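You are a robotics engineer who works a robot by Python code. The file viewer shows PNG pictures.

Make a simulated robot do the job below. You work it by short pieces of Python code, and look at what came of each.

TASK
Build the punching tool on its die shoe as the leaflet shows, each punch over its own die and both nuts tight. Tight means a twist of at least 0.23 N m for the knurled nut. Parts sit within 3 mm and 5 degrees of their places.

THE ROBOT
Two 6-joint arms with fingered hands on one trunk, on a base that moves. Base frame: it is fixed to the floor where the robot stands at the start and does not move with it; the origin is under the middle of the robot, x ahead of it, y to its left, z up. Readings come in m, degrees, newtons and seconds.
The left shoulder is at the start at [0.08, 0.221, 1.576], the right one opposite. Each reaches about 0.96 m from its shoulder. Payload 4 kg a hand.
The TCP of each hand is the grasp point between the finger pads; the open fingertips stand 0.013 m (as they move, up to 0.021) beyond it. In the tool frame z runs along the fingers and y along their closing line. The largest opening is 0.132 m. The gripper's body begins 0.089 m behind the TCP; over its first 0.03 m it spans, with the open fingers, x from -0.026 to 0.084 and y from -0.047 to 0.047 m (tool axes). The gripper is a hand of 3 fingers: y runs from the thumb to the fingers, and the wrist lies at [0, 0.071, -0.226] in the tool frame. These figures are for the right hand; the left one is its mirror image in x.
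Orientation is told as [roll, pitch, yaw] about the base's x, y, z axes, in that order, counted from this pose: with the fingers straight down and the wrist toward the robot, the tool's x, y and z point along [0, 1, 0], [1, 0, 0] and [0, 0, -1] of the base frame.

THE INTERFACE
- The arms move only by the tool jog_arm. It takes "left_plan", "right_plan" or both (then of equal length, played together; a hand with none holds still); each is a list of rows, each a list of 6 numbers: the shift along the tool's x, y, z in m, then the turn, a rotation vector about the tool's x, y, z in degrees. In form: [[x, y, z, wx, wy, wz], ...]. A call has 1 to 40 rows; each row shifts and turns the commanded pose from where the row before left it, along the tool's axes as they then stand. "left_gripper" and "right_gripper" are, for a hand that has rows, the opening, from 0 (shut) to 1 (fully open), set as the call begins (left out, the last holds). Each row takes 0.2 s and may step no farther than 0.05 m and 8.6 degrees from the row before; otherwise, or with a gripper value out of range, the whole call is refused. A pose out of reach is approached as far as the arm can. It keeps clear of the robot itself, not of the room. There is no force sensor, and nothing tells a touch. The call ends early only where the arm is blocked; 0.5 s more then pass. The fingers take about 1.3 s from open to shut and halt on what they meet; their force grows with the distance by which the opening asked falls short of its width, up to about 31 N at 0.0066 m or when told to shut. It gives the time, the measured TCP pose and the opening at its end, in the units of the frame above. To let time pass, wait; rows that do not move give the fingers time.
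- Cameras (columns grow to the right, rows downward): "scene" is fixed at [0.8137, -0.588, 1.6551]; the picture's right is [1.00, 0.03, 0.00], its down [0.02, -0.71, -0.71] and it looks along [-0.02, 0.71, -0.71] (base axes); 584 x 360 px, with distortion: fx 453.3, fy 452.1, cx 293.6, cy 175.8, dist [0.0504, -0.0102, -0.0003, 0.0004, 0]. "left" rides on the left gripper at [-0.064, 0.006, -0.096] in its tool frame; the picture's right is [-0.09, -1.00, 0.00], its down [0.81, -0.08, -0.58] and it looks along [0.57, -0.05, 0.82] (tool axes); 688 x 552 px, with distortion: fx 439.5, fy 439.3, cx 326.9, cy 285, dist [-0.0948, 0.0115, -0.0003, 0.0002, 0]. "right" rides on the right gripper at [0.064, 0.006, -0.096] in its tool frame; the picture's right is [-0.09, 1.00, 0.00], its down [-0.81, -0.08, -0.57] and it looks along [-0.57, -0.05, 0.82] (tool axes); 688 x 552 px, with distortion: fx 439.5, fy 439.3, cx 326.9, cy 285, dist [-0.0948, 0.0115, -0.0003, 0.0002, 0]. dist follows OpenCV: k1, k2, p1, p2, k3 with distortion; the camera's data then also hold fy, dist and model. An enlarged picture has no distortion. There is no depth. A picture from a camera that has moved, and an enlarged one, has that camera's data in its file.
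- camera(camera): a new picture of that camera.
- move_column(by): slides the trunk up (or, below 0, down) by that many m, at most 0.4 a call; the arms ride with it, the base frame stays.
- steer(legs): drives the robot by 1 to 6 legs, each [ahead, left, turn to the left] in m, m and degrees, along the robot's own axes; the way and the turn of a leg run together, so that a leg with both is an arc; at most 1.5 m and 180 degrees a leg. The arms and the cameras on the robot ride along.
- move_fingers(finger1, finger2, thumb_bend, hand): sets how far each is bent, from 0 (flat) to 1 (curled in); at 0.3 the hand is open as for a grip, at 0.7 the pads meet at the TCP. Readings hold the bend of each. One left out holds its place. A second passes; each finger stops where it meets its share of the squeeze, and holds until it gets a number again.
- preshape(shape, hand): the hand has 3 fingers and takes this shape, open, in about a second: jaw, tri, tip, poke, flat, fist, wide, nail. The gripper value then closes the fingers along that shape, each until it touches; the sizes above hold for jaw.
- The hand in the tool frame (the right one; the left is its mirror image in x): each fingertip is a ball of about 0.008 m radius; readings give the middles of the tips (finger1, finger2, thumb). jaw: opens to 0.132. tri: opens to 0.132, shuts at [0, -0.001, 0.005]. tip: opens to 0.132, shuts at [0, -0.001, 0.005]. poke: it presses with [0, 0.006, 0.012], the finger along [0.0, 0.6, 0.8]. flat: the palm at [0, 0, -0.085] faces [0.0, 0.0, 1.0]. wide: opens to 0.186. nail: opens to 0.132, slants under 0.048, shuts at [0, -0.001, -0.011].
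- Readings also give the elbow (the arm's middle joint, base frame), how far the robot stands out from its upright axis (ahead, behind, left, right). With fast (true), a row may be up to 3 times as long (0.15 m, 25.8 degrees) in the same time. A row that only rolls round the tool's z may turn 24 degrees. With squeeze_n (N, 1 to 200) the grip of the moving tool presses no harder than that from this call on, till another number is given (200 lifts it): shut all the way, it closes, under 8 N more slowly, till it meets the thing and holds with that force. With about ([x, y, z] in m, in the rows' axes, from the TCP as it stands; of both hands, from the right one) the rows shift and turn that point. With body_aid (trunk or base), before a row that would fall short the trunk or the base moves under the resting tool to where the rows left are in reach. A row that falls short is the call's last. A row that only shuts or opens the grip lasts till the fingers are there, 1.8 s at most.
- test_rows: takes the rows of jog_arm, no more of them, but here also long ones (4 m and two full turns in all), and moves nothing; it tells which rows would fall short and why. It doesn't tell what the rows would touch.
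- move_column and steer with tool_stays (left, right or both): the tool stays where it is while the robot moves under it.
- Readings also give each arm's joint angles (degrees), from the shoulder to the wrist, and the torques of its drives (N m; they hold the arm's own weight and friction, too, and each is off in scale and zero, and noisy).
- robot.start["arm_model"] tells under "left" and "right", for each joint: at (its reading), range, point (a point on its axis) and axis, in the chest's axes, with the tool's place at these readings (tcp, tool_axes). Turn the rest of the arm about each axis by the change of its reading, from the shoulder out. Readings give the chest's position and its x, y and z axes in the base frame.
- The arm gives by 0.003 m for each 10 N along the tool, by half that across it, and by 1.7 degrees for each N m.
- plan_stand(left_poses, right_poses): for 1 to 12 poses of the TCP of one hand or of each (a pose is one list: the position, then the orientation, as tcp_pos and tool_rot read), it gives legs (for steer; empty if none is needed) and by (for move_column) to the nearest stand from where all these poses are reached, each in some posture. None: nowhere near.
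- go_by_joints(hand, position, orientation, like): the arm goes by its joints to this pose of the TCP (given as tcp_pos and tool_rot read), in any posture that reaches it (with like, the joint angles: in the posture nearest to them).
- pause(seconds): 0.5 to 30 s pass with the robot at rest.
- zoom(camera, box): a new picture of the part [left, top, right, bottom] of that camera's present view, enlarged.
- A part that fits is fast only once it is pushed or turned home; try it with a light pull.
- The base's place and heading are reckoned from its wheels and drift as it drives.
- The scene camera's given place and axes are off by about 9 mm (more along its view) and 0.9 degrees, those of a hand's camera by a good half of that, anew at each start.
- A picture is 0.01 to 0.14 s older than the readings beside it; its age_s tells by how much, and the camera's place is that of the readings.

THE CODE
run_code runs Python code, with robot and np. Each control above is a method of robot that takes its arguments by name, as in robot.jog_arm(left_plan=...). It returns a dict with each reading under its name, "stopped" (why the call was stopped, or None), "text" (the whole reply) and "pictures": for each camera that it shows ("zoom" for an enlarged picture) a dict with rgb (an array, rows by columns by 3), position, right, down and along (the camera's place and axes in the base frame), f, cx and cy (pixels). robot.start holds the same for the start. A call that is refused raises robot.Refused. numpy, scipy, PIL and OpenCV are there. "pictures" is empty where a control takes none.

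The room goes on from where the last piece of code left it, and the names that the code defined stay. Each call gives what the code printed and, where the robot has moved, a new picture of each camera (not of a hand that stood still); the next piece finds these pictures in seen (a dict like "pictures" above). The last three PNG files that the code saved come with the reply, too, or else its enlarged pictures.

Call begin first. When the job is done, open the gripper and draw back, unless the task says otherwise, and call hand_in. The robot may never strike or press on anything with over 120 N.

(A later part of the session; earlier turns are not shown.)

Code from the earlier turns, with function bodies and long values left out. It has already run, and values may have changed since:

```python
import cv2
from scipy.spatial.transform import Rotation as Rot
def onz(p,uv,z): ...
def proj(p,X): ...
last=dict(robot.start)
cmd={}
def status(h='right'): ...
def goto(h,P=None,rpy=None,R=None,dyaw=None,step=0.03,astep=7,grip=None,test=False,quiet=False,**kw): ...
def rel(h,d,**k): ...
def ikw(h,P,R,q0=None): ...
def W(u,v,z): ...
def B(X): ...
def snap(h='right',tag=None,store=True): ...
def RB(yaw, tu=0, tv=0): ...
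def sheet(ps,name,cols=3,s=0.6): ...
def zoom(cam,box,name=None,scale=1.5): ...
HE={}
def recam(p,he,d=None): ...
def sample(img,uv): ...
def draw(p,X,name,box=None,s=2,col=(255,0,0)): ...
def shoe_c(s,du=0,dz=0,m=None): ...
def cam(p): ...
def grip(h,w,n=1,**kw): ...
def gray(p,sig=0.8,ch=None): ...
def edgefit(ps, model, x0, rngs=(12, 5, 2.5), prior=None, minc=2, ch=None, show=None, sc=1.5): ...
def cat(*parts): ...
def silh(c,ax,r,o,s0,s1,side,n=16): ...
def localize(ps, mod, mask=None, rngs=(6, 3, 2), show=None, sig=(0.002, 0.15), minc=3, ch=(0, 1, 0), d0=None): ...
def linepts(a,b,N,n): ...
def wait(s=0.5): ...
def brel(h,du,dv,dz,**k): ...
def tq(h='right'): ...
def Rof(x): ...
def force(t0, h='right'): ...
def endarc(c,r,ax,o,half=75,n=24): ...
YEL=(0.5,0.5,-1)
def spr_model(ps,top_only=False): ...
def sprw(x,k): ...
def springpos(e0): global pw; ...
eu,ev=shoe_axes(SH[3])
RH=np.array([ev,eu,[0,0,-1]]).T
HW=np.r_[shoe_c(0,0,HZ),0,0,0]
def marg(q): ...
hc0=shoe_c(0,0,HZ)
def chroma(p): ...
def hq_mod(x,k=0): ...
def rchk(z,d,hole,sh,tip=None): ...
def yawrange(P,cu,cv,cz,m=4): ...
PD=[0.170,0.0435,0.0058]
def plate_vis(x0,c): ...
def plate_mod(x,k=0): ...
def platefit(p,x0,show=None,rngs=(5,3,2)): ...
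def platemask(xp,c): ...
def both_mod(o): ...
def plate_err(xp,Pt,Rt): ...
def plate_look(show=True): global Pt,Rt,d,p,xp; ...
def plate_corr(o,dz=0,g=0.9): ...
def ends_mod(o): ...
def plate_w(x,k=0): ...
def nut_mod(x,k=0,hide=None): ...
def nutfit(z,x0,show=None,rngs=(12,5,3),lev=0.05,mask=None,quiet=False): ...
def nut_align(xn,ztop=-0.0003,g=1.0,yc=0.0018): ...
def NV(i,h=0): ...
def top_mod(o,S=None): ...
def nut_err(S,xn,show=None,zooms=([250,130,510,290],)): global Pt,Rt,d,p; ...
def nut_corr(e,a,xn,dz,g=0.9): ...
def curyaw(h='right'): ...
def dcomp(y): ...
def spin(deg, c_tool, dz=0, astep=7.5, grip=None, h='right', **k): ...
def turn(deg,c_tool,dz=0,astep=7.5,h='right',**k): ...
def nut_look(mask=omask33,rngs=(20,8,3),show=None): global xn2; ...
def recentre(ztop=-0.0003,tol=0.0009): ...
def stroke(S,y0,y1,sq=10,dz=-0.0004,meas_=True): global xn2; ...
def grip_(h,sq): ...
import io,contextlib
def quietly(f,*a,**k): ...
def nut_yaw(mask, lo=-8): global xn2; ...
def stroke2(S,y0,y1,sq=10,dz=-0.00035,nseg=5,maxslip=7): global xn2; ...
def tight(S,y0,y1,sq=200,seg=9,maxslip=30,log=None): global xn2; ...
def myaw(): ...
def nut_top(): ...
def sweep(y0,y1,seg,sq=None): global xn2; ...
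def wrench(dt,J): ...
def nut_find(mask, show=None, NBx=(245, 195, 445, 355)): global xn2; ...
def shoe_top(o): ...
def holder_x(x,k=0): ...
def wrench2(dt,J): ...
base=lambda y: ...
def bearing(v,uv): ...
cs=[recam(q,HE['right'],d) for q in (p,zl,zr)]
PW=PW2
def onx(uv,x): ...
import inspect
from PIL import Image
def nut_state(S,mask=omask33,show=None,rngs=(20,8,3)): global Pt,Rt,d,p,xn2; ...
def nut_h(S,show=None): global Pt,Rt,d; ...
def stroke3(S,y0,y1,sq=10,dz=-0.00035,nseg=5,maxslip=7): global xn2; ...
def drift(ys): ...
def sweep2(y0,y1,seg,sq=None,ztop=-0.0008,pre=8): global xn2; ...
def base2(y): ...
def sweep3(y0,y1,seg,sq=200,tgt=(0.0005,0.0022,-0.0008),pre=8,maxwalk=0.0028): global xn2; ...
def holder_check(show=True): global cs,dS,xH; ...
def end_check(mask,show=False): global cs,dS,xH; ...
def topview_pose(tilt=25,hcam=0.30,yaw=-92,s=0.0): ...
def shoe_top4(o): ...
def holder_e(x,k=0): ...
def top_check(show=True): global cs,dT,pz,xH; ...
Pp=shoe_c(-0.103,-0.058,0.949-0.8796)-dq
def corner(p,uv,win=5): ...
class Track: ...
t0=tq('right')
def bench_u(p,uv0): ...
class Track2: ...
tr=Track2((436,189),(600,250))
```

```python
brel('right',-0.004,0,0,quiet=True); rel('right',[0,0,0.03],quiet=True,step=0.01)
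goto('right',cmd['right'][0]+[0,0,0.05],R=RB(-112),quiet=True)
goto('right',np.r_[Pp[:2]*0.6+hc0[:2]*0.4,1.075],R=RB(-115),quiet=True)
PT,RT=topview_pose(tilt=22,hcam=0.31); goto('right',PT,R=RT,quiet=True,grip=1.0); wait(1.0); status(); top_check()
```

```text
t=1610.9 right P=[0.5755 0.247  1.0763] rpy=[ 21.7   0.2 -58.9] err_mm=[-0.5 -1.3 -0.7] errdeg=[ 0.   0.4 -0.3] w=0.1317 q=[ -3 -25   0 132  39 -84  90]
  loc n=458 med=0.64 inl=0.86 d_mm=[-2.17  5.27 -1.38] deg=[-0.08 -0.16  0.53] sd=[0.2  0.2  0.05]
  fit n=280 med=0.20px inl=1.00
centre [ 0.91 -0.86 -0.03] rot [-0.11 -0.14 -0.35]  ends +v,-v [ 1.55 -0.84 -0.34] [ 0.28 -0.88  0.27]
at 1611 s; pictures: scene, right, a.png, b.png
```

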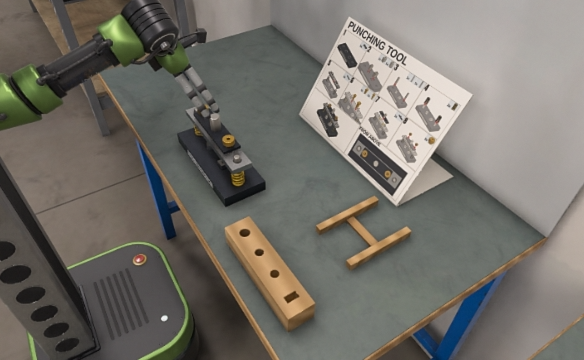

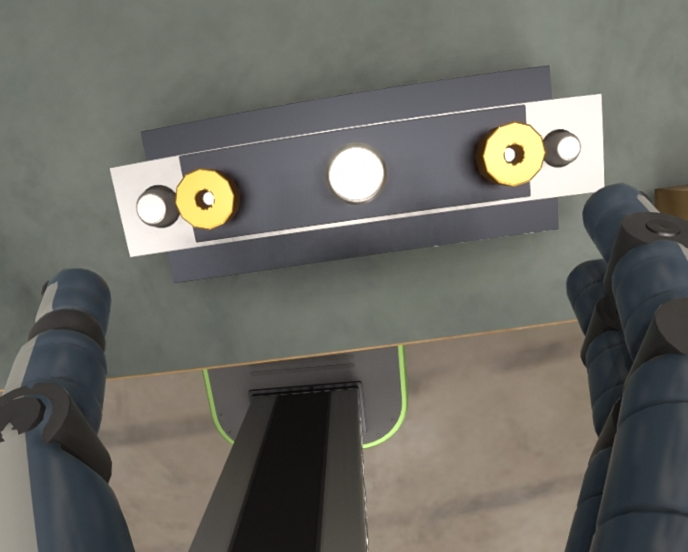

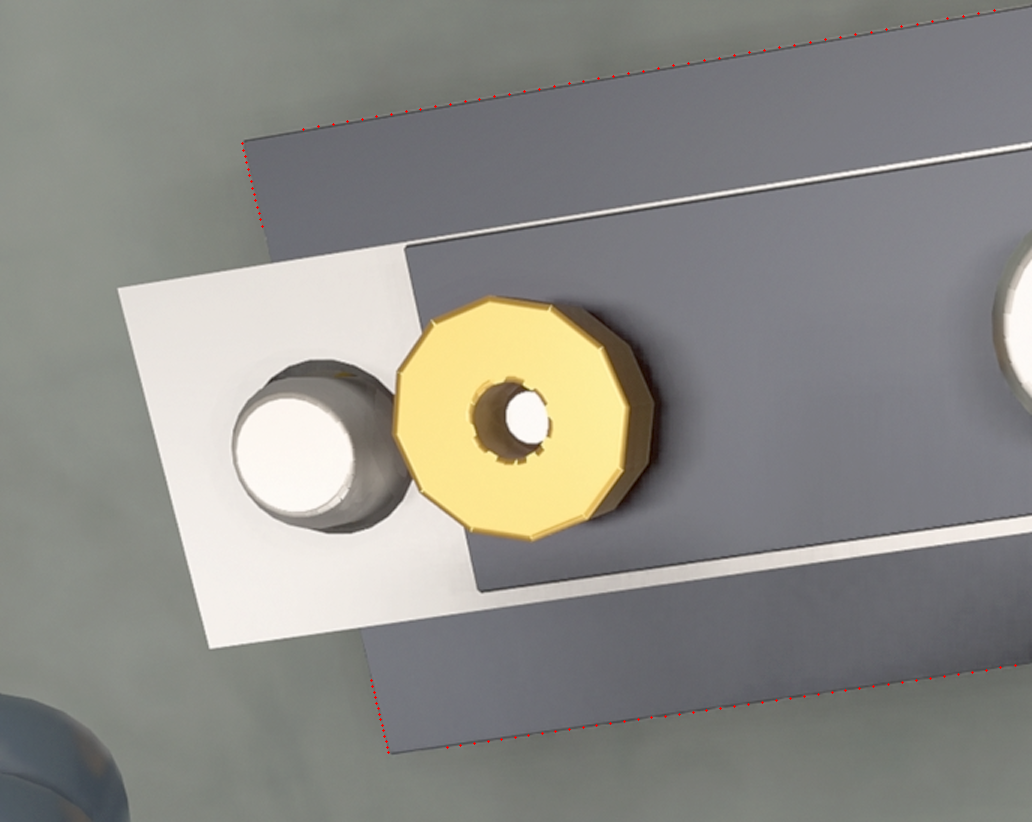

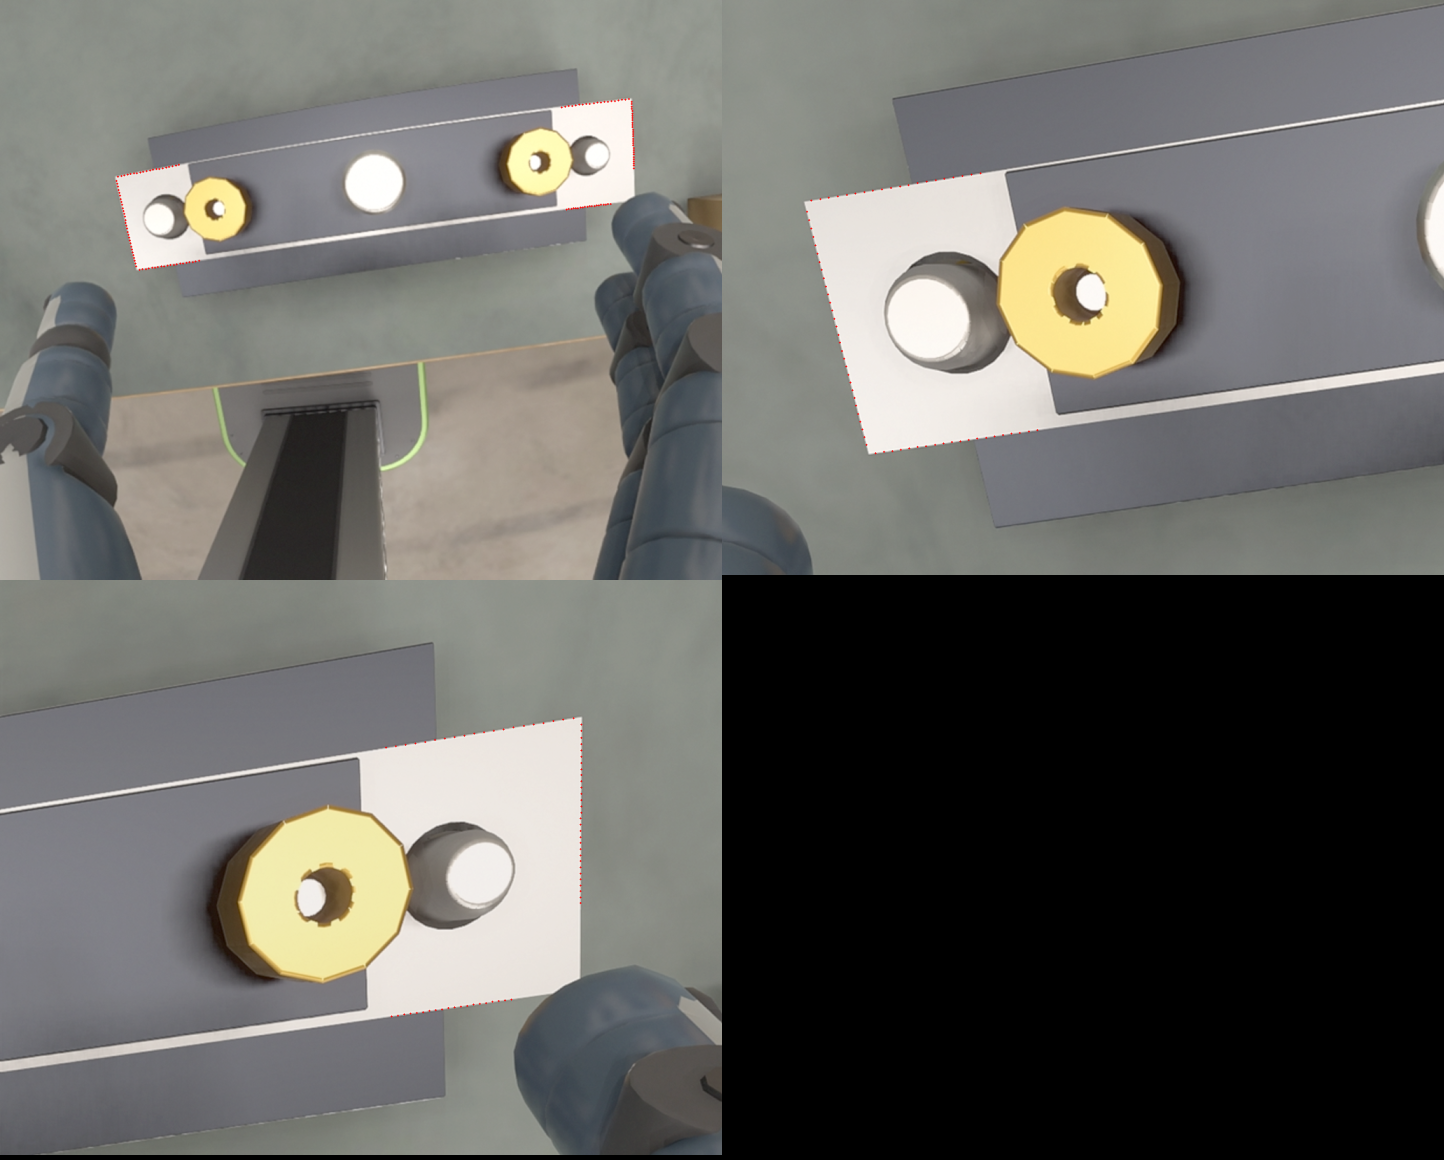

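```python
print(PD, np.round(B(PW[:3]-HW[:3])*1000,2), np.round(np.degrees(PW[3:]-HW[3:]),2))
def circ_at(c,X0,r,sign,rngs=(20,8,3),arc=(0,360),ch=None):
    th=np.radians(np.linspace(arc[0],arc[1],60,endpoint=False)); N=np.outer(np.cos(th),eu)+np.outer(np.sin(th),ev); T=np.cross([0,0,1],N)
    x0=np.array([0,0,r])
    x=edgefit([c],lambda x,k:(X0+eu*x[0]+ev*x[1]+N*x[2],T,N,np.full(len(N),sign)),x0,rngs=rngs,prior=lambda x:(x-x0)/np.array([.01,.01,.001]),ch=ch)
    return np.round(x*1000,2)
def plate_e(x,k=0):
    R=Rof(x)@RH; e1,e2,e3=R.T; c=x[:3]; a=PD[0]/2; b=PD[1]/2; P=[]
    for s in (1,-1):
        for t in (1,-1): P.append(linepts(c+s*e1*a+t*e2*b,c+s*e1*a+t*e2*b*0.7,s*e1,8)+(1,))
        P.append(linepts(c+e1*a+s*e2*b,c-e1*a+s*e2*b,s*e2,100)+(1,))
    return cat(*P)
def parts_check():
    x0=xH.copy(); x0[:3]+=PW[:3]-HW[:3]
    xP=edgefit(cs[1:],plate_e,x0,rngs=(6,4,2.5),prior=lambda x:(x-x0)/np.array([.01,.01,.0003,.002,.002,.1]),show='b.png')
    print('plate vs shoe',np.round(B(xP[:3]-hc0)*1000,2),np.round(np.degrees(xP[3:]),2))
    for nm,c,s,z,r,sg in (('thick top',cs[1],0.105,0.964,0.0072,-1),('thin top',cs[2],-0.105,0.964,0.0055,-1)):
        print(nm,circ_at(c,shoe_c(s,0,z-0.8796),r,sg))
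    for nm,c,s in (('nut2',cs[1],0.07),('nut1',cs[2],-0.07)):
        cc=dict(c); cc['rgb']=chroma(c)['rgb']; print(nm,circ_at(cc,shoe_c(s,0,0.9874-0.8796),0.0138,-1,arc=(20,160) if s>0 else (200,340)))
quietly(parts_check)
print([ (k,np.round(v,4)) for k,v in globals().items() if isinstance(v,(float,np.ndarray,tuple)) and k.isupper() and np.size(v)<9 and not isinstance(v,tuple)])
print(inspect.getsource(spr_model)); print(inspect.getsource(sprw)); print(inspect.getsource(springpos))
```

```text
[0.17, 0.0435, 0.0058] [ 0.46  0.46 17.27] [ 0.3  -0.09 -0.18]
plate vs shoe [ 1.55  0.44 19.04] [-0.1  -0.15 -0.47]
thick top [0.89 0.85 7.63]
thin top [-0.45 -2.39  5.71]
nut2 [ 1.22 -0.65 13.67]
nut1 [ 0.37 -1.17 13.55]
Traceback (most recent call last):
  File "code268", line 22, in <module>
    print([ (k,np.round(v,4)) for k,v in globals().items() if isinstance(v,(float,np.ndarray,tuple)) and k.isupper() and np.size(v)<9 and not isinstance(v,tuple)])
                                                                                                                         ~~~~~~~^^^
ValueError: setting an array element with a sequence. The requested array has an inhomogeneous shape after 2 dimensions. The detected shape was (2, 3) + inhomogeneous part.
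at 1611 s; pictures: b.png
```

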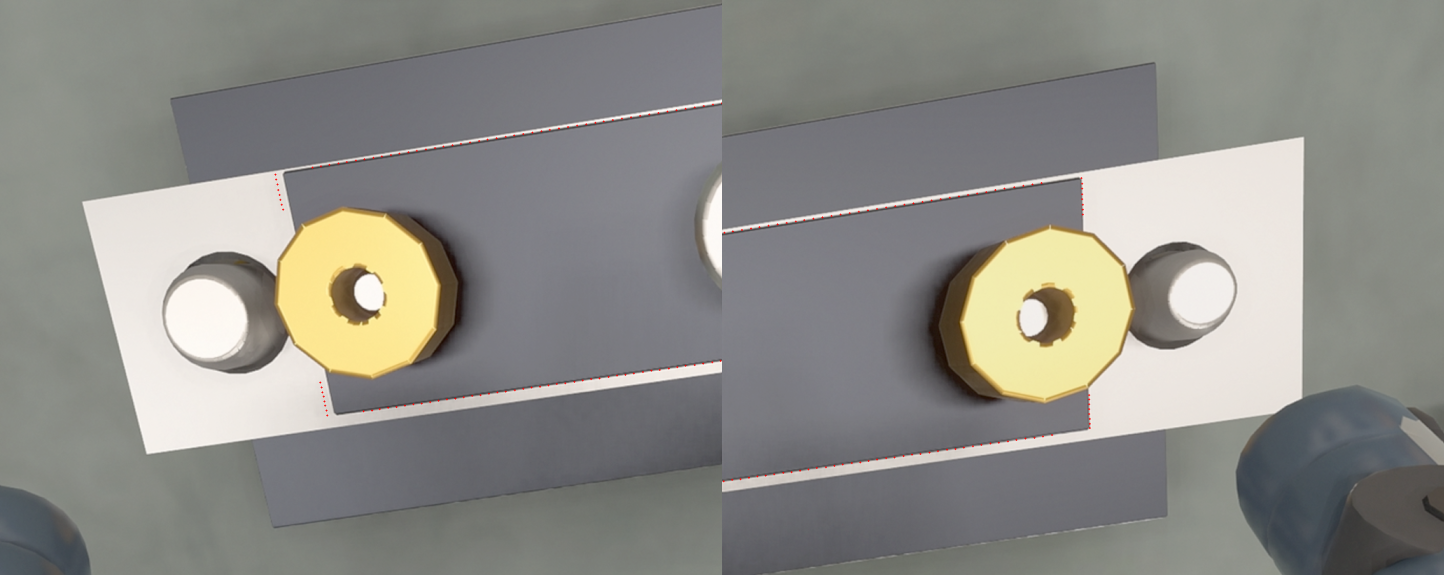

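```python
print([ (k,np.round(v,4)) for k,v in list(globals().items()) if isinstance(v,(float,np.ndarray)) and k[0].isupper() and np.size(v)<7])
```

```text
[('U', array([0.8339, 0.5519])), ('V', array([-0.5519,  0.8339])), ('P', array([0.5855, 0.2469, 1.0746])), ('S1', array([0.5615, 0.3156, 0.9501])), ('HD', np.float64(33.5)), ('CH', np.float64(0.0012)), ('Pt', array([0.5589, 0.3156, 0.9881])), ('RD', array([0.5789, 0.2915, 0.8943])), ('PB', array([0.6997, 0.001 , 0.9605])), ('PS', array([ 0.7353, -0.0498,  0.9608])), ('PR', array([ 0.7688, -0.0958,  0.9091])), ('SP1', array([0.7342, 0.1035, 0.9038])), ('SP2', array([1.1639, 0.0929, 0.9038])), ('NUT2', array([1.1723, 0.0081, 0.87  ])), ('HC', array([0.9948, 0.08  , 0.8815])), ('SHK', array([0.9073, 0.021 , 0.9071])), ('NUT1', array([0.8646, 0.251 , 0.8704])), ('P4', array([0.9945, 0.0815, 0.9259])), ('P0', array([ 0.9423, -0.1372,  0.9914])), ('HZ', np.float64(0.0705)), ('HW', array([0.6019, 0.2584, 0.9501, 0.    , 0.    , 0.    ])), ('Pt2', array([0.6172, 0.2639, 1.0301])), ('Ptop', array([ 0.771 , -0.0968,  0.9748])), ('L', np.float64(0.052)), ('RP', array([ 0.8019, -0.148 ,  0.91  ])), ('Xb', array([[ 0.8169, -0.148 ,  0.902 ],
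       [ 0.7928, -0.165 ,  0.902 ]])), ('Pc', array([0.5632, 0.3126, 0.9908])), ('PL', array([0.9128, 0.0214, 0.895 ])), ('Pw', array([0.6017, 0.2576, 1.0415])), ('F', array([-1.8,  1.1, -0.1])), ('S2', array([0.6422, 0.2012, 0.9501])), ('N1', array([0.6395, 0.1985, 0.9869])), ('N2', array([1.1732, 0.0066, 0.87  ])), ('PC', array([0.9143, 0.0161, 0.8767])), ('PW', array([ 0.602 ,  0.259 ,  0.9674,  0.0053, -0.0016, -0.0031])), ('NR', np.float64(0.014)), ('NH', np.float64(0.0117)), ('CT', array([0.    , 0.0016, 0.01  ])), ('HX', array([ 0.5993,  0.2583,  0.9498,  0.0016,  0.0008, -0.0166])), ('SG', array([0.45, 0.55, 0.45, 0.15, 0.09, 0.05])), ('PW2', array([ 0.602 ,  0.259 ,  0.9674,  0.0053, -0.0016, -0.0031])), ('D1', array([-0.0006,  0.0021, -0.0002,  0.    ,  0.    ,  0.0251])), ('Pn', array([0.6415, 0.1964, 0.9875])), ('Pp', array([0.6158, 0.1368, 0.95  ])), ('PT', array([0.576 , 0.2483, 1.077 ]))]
at 1611 s; pictures: none, as the robot has not moved
```

```python
ps_=cam(robot.camera(camera='scene')['pictures']['scene'])
for uv in ((300,115),(395,206)): print(np.round(B(onz(ps_,[uv],0.85)[0]-shoe_c(0)),3))
def viewpose(s,yaw,dist=0.15,zt=0.985,tilt=0):
    R=RB(yaw)@Rot.from_rotvec([0,np.radians(tilt),0]).as_matrix(); xh=RB(yaw)[:,0]
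    C=shoe_c(s)+xh*dist; P=C-R@HE['right'][0]; P[2]=zt; return P,R
for s,yaw in ((0.108,-60),(0.108,-90),(0.108,-125),(0.0,-90),(-0.108,-75),(-0.108,-90),(-0.108,-140)):
    P,R=viewpose(s,yaw,0.16,0.985); q,e=ikw('right',P,R,[0,-10,0,100,40,-90,110]); print(s,yaw,np.round(B(P-shoe_c(0)),3),np.round(q),round(e,1),marg(q))
```

```text
[ 0.288  0.074 -0.03 ]
[ 0.296 -0.343 -0.03 ]
0.108 -60 [0.074 0.158 0.105] [-22.  14.   0.  80.  40. -99.  86.] 0.0 15
0.108 -90 [0.089 0.113 0.105] [-16.   8.   0.  88.  39. -85. 105.] 0.0 29
0.108 -125 [0.075 0.059 0.105] [-12.  -2.   0.  99.  28. -69. 133.] 0.0 39
0.0 -90 [0.092 0.005 0.105] [ -2.   6.   0.  90.  40. -95.  95.] 0.0 20
-0.108 -75 [ 0.091 -0.079  0.105] [   9.   10.    0.   86.   38. -110.   74.] 0.0 4
-0.108 -90 [ 0.096 -0.103  0.105] [  13.    9.    0.   87.   40. -103.   83.] 0.0 11
-0.108 -140 [ 0.066 -0.176  0.105] [ 23.  -1.   0.  99.  36. -80. 115.] 0.0 35
at 1611 s; pictures: none, as the robot has not moved
```

```python
grip('right',0.08,3)
P,R=viewpose(0.108,-62,0.19,0.99)
goto('right',np.r_[shoe_c(0.03,0.06)[:2],1.075],R=RB(-90),quiet=True)
goto('right',np.r_[P[:2],1.06],R=RB(-68),quiet=True); goto('right',P,R=R,quiet=True); wait(0.6); status()
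SV={}
def sideshot(tag,s):
    p=snap(); uv=proj(cam(p),shoe_c(s,0,0.025)[None])[0]; z=zoom('right',[uv[0]-75,uv[1]-60,uv[0]+75,uv[1]+60],tag+'.png'); SV[tag]=(p,z)
sideshot('k1',0.108)
```

```text
w 0.0787 bend [0.45, 0.46, 0.47] tips [[0.0117, 0.048, 0.0048], [-0.0115, 0.0475, 0.0044], [0.0, -0.0482, 0.0047]]
t=1618.2 right P=[0.5945 0.4589 0.9907] rpy=[  0.2   0.4 -28.6] err_mm=[0.8 2.3 0.7] errdeg=[ 0.4  0.3 -0. ] w=0.0787 q=[-22  18   0  76  40 -97  87]
at 1618 s; pictures: scene, right, k1.png
```

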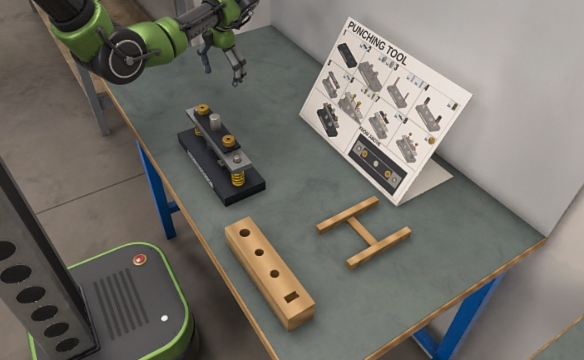

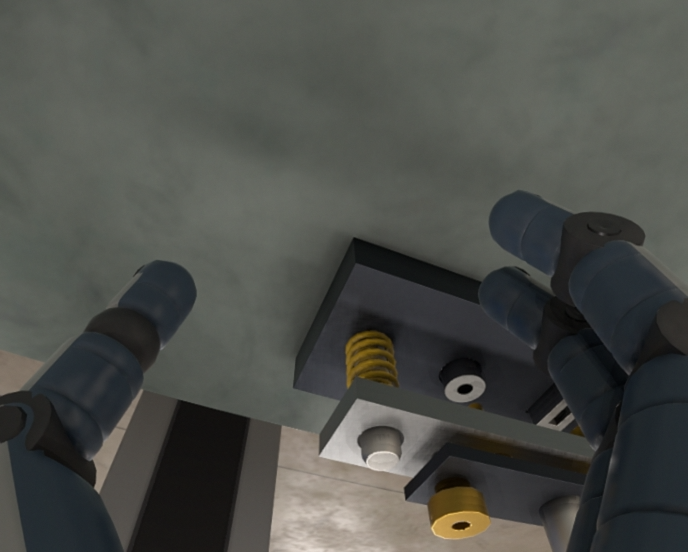

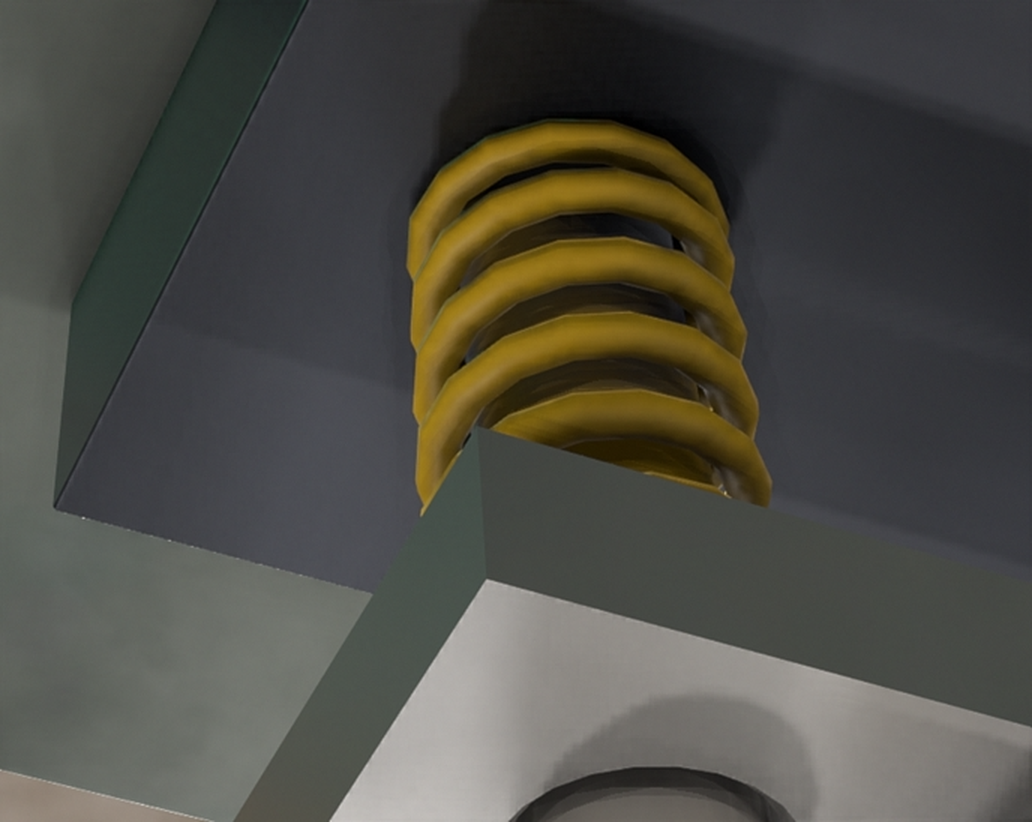

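```python
SV['k1']+= (zoom('right',[280,225,500,475]),)
def gov(s,yaw,dist=0.19,zt=0.99):
    P,R=viewpose(s,yaw,dist,zt); goto('right',P,R=R,quiet=True); wait(0.6); status()
gov(0.108,-90); gov(0.108,-120,0.21); sideshot('k2',0.108); SV['k2']+=(zoom('right',[200,230,480,500]),)
gov(0.0,-92,0.21,0.96); p=snap(); uv=proj(cam(p),shoe_c(0,0,0.03)[None])[0]; SV['m']=(p,zoom('right',[uv[0]-120,uv[1]-96,uv[0]+120,uv[1]+96],'m.png'))
gov(-0.108,-90); sideshot('n1',-0.108); SV['n1']+=(zoom('right',[220,230,500,500]),)
```

```text
t=1620.2 right P=[0.64   0.4181 0.9894] rpy=[ -0.2   0.4 -56.8] err_mm=[ 0.9 -0.2 -0.6] errdeg=[ 0.2  0.4 -0.2] w=0.0787 q=[-15  12   0  84  39 -86 105]
t=1622.3 right P=[0.6821 0.3611 0.9908] rpy=[ -0.4   0.2 -86.8] err_mm=[0.6 0.9 0.8] errdeg=[ 0.2  0.4 -0.2] w=0.0787 q=[ -8   5   0  93  33 -74 124]
t=1624.3 right P=[0.7212 0.3368 0.9612] rpy=[ -0.3   0.3 -58.7] err_mm=[ 0.4 -0.1  1.2] errdeg=[ 0.1  0.4 -0.1] w=0.0787 q=[ -1  13   0  77  40 -89  92]
t=1626.2 right P=[0.7636 0.2422 0.9879] rpy=[ -0.1   0.4 -56.8] err_mm=[ 0.1  0.4 -2.1] errdeg=[ 0.3  0.3 -0.2] w=0.0787 q=[  12   13    0   83   40 -102   84]
at 1626 s; pictures: scene, right, k2.png, m.png, n1.png
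```

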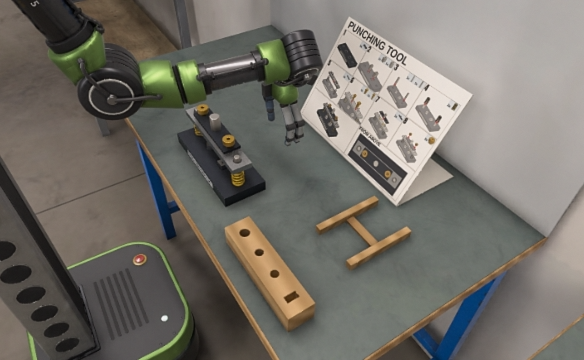

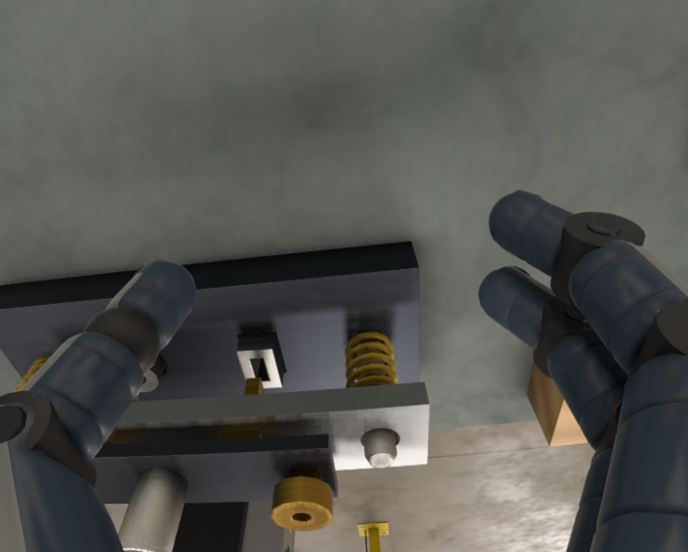

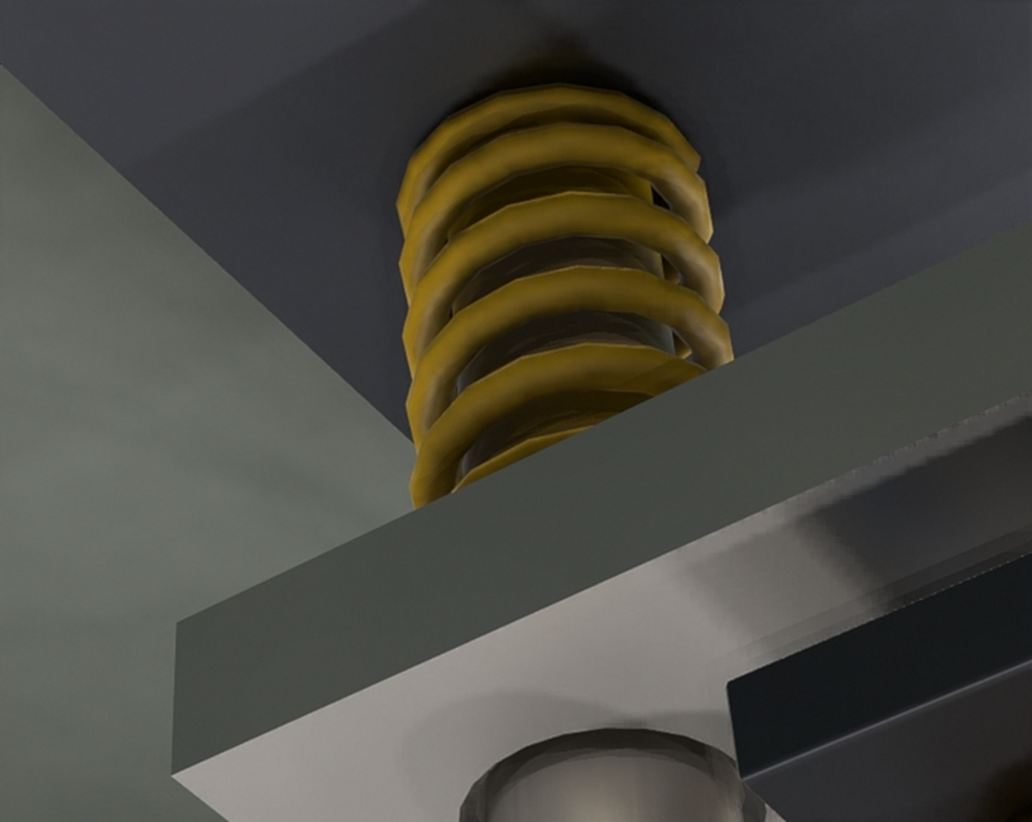

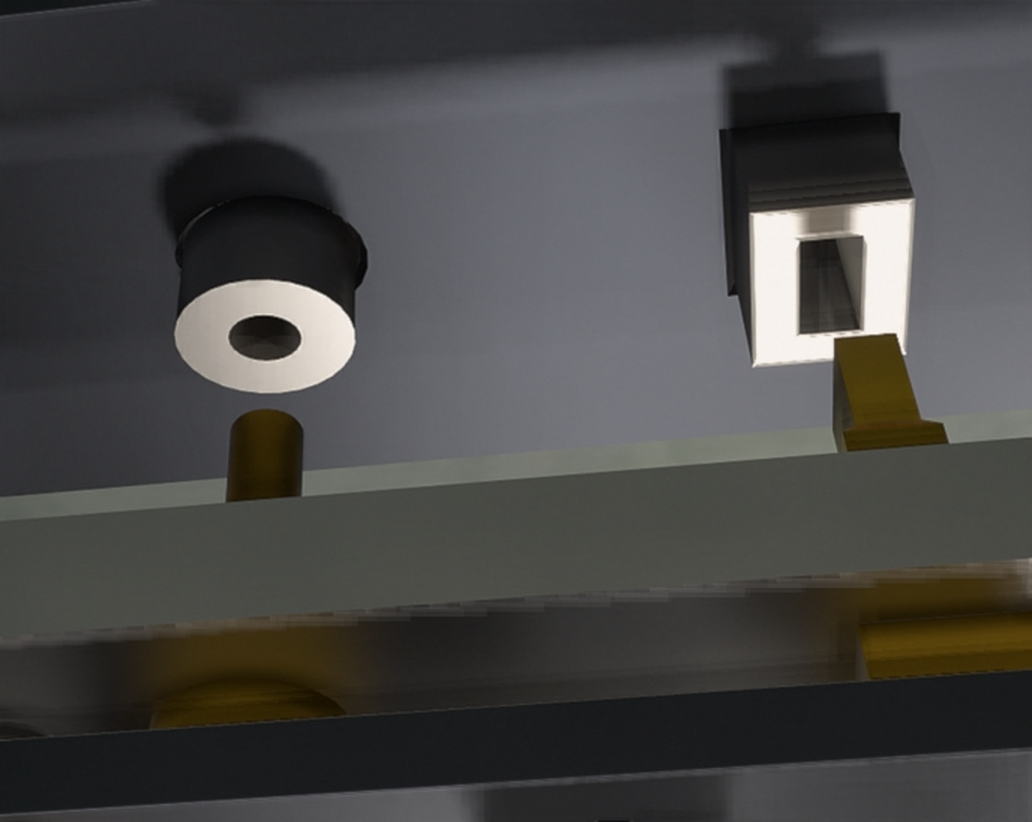

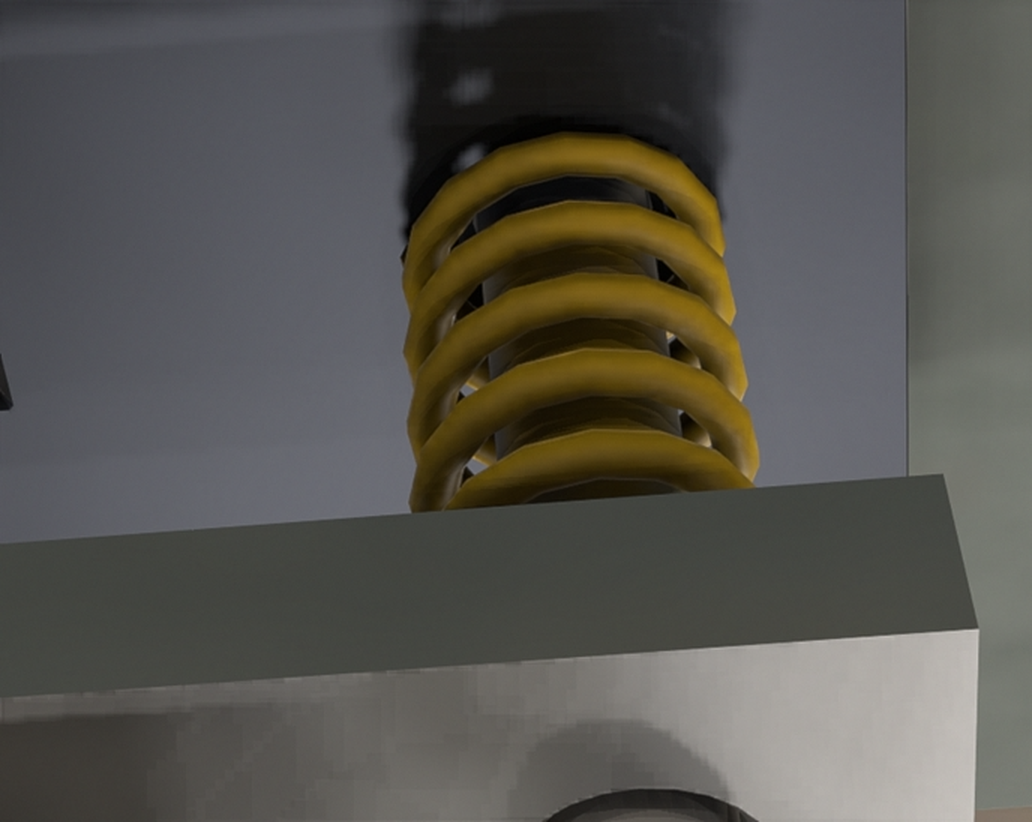

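```python
gov(-0.108,-135); sideshot('n2',-0.108); SV['n2']+=(zoom('right',[200,230,480,500]),)
def shoe_side(o):
    c=shoe_c(0); a=0.140; b=0.0549; P=[]
    for s in (1,-1):
        P.append(linepts(c+s*ev*a+eu*b,c+s*ev*a-eu*b,s*ev,50)+(0,))
        P.append(linepts(c-ev*a+s*eu*b,c+ev*a+s*eu*b,s*eu,120)+(0,))
    X,T,N,sg=cat(*P); keep=np.ones(len(X),bool)
    for z in (0.937,0.951,0.968):
        q=X+(o-X)*((z-X[:,2])/(o[2]-X[:,2]))[:,None]-hc0; keep&=~((np.abs(q@eu)<0.029)&(np.abs(q@ev)<0.136))
    return X[keep],T[keep],N[keep],sg[keep]
m80=np.zeros((552,688),np.uint8)
cv2.fillPoly(m80,[np.array([(0,552),(0,380),(80,295),(140,250),(205,270),(205,320),(150,400),(130,552)]),np.array([(688,200),(520,180),(470,280),(480,330),(540,390),(580,470),(570,552),(688,552)])],1)
CS={}
for tag,v in SV.items():
    with contextlib.redirect_stdout(io.StringIO()) as b_:
        Pt,Rt,dd=localize([v[0]],shoe_side,m80,rngs=(8,4),sig=(0.004,0.2),d0=np.array([-0.002,0.004,-0.001,0,0,0.008]),minc=1.5)
        Pt,Rt,dd=localize(list(v),shoe_side,m80,rngs=(3,2,1.5),sig=(0.004,0.2),d0=dd,minc=1.5)
    print(tag,b_.getvalue().splitlines()[-1]); CS[tag]=[recam(q,HE['right'],dd) for q in v]
sheet([draw(CS[t][-1],shoe_side(CS[t][0]['position'])[0],None,s=1.0) for t in ('k1','k2','n1','n2')],'a.png',cols=2,s=1)
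for tags,s in ((('k1','k2'),0.108),(('n1','n2'),-0.108)):
    pw=[CS[t][1] for t in tags]
    def mod(x,k):
        o=pw[k]['position']; c=shoe_c(s+x[1],x[0],0.0018+x[2]); ax=np.array([0,0,1.])
        return cat(silh(c,ax,0.0148,o,0,.025,1,20)+(-1,),silh(c,ax,0.0148,o,0,.025,-1,20)+(-1,),endarc(c,0.0148,ax,o)+(-1,))
    x=edgefit(pw,mod,np.zeros(3),rngs=(30,12,6,3),ch=YEL,minc=4,prior=lambda x:x/np.array([.005,.005,.002]),show='b.png' if s>0 else 'c.png'); print('spring',s,np.round(x*1000,2))
```

```text
t=1628.8 right P=[0.7862 0.1508 0.9891] rpy=[  -0.3    0.2 -101.8] err_mm=[ 1.1  0.3 -0.9] errdeg=[ 0.3  0.3 -0.2] w=0.0787 q=[ 24   4   0  94  38 -84 110]
k1   loc n=214 med=0.49 inl=0.98 d_mm=[-4.43  4.25 -1.03] deg=[0.05 0.11 0.3 ] sd=[0.24 0.37 0.81]
k2   loc n=267 med=0.31 inl=1.00 d_mm=[-1.77  4.47  2.42] deg=[ 0.2  -0.19  0.42] sd=[2.62 0.78 2.98]
m   loc n=277 med=0.49 inl=0.99 d_mm=[-14.89   6.14 -10.85] deg=[ 0.53 -0.1   0.2 ] sd=[0.72 0.38 0.98]
n1   loc n=237 med=0.78 inl=0.87 d_mm=[-1.73  6.49  0.19] deg=[-0.06  0.06  0.48] sd=[0.23 0.33 0.58]
n2   loc n=383 med=0.54 inl=0.99 d_mm=[-0.57  6.91 -0.44] deg=[-0.15 -0.03  0.67] sd=[0.07 0.08 0.26]
  fit n=104 med=1.13px inl=0.63
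spring 0.108 [-0.79 -1.02 -0.9 ]
  fit n=93 med=0.94px inl=0.73
spring -0.108 [-1.41  0.12  0.84]
at 1629 s; pictures: scene, right, a.png, b.png, c.png
```

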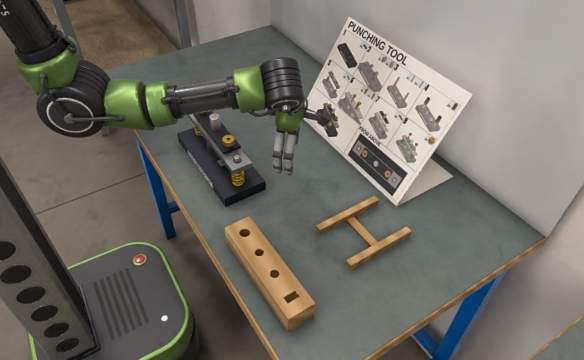

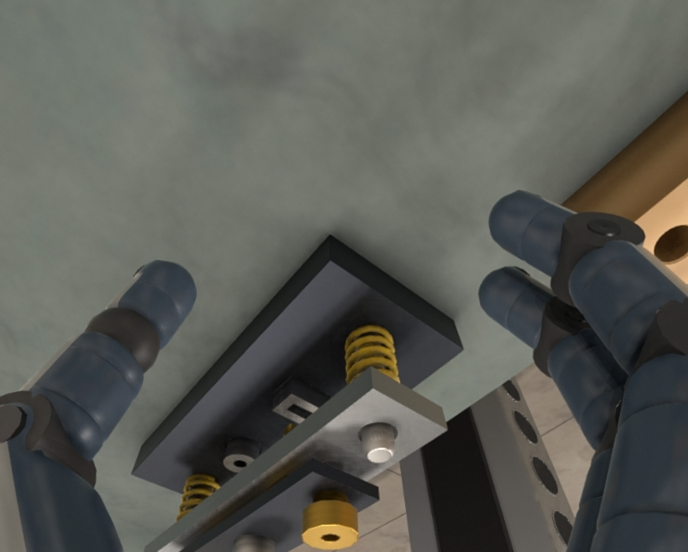

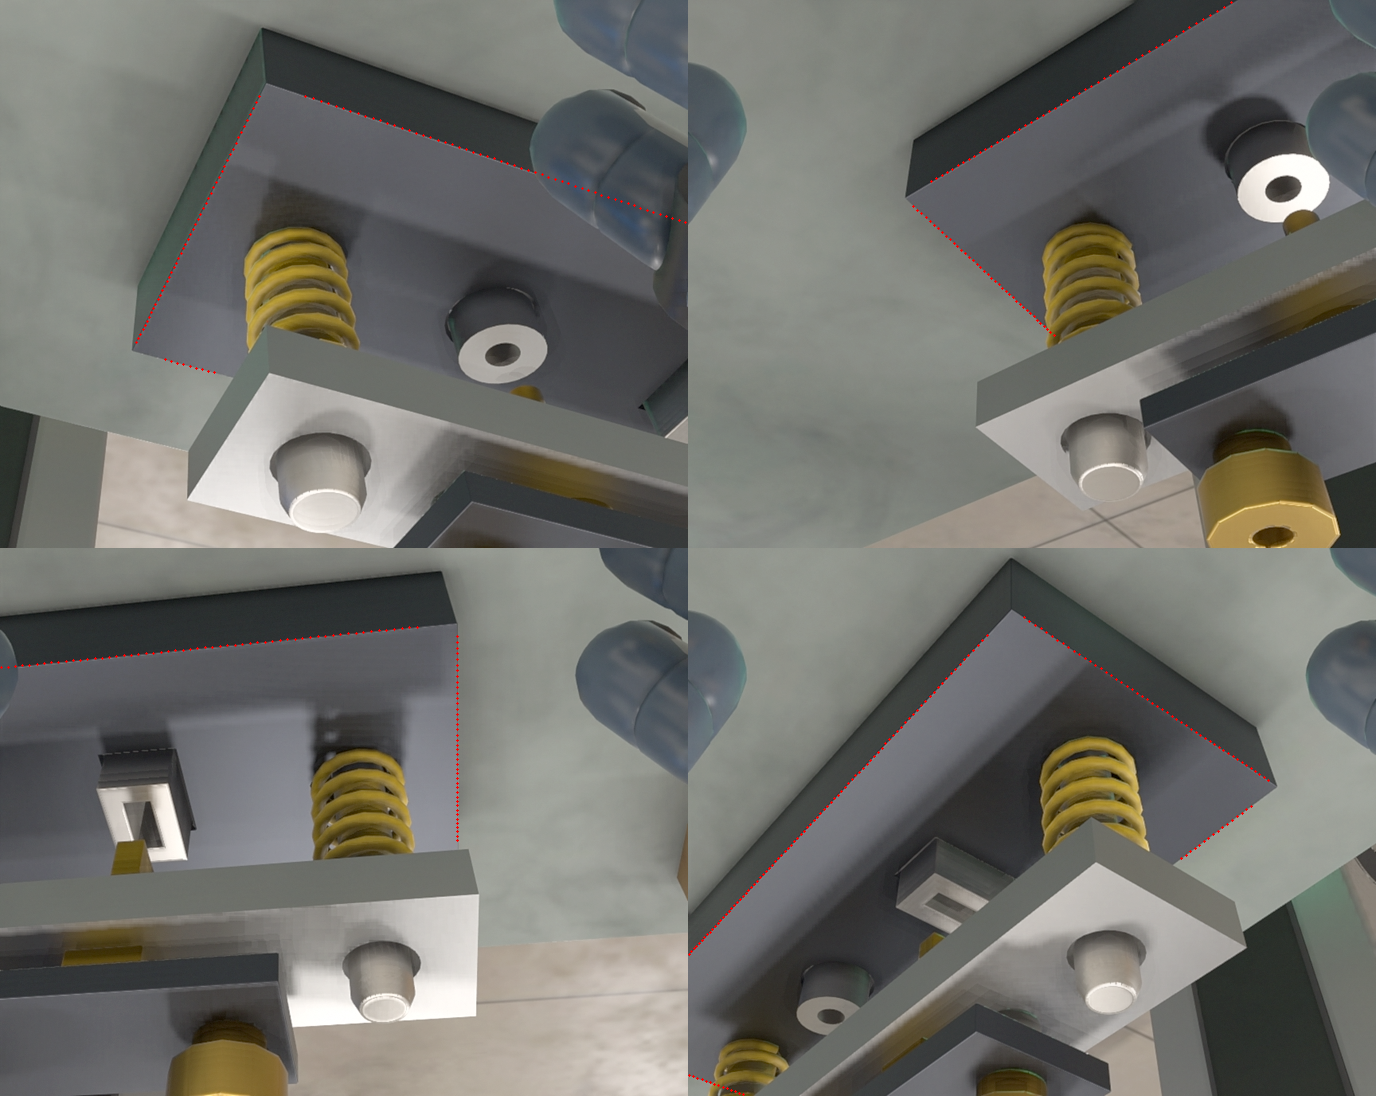

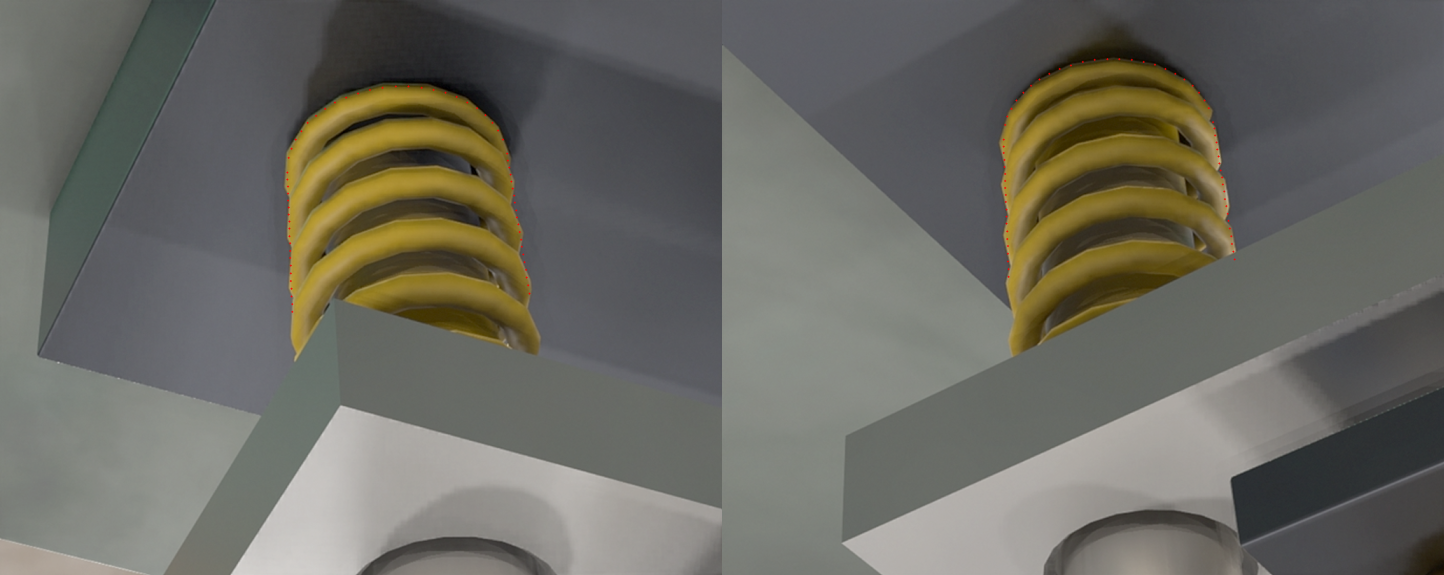

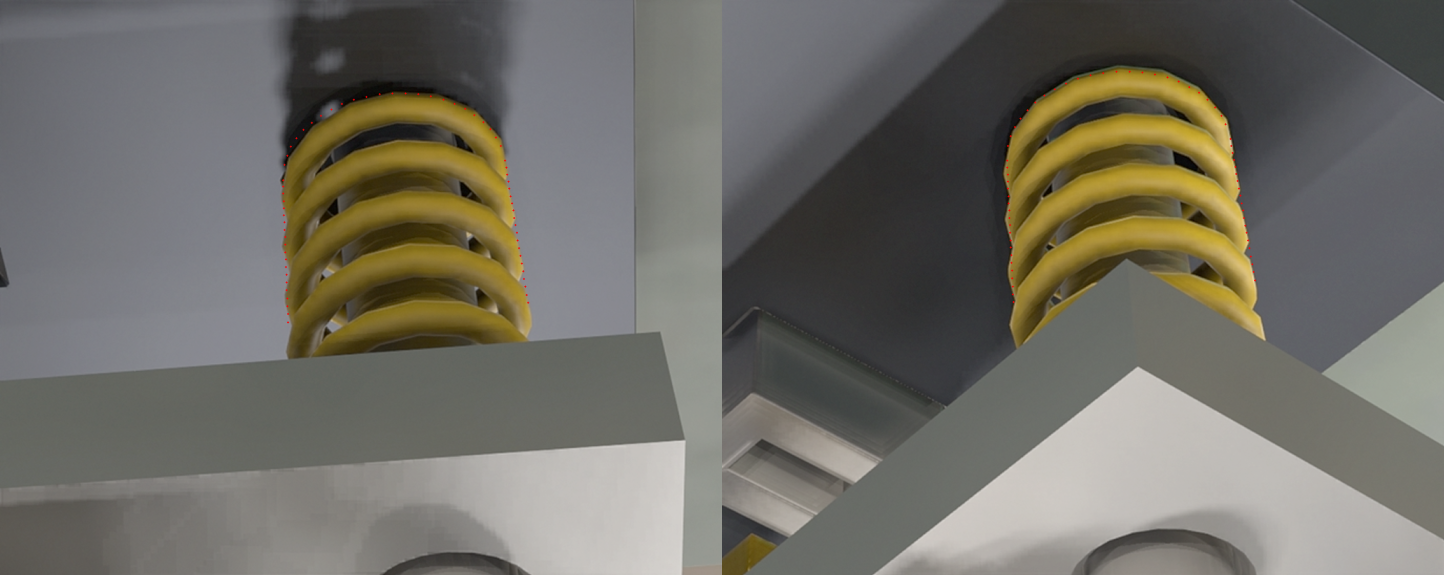

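```python
ims=[]
def crop(c,X,X0,half=110):
    im=np.array(draw(c,X,None,s=1.0)); uv=proj(c,X0[None])[0].astype(int); im=np.pad(im,((half,half),(half,half),(0,0)))
    return Image.fromarray(im[uv[1]:uv[1]+2*half,uv[0]:uv[0]+2*half]).resize((600,600),Image.LANCZOS)
th=np.linspace(0,2*np.pi,24,endpoint=False); ring=np.outer(np.cos(th),eu)+np.outer(np.sin(th),ev)
zt=0.8943-0.8796
for t in ('k1','k2'):
    c=CS[t][2]; X=np.vstack([shoe_c(0.04,0,zt)+ring*0.0044,silh(shoe_c(0.04,0,zt),np.array([0,0,1.]),0.004,c['position'],0.004,0.035,1,8)[0],silh(shoe_c(0.04,0,zt),np.array([0,0,1.]),0.004,c['position'],0.004,0.035,-1,8)[0]])
    ims.append(crop(c,X,shoe_c(0.04,0,0.022),70))
for t in ('n1','n2'):
    c=CS[t][2]; X=np.array([shoe_c(-0.04+a*0.003,b*0.009,z) for a in (1,-1) for b in (1,-1) for z in np.arange(zt,0.05,0.004)])
    ims.append(crop(c,X,shoe_c(-0.04,0,0.022),80))
sheet(ims,'a.png',cols=2,s=1)
```

```text
Traceback (most recent call last):
  File "code274", line 13, in <module>
    sheet(ims,'a.png',cols=2,s=1)
    ~~~~~^^^^^^^^^^^^^^^^^^^^^^^^
  File "code14", line 17, in sheet
    ims=[cv2.resize(p['rgb'] if isinstance(p,dict) else p,None,fx=s,fy=s,interpolation=cv2.INTER_AREA) for p in ps]
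         ~~~~~~~~~~^^^^^^^^^^^^^^^^^^^^^^^^^^^^^^^^^^^^^^^^^^^^^^^^^^^^^^^^^^^^^^^^^^^^^^^^^^^^^^^^^^^
cv2.error: OpenCV(4.12.0) :-1: error: (-5:Bad argument) in function 'resize'
> Overload resolution failed:
>  - src is not a numpy array, neither a scalar
>  - Expected Ptr<cv::UMat> for argument 'src'
at 1629 s; pictures: none, as the robot has not moved
```

```python
sheet([np.array(i) for i in ims],'a.png',cols=2,s=1)
```

```text
at 1629 s; pictures: a.png
```

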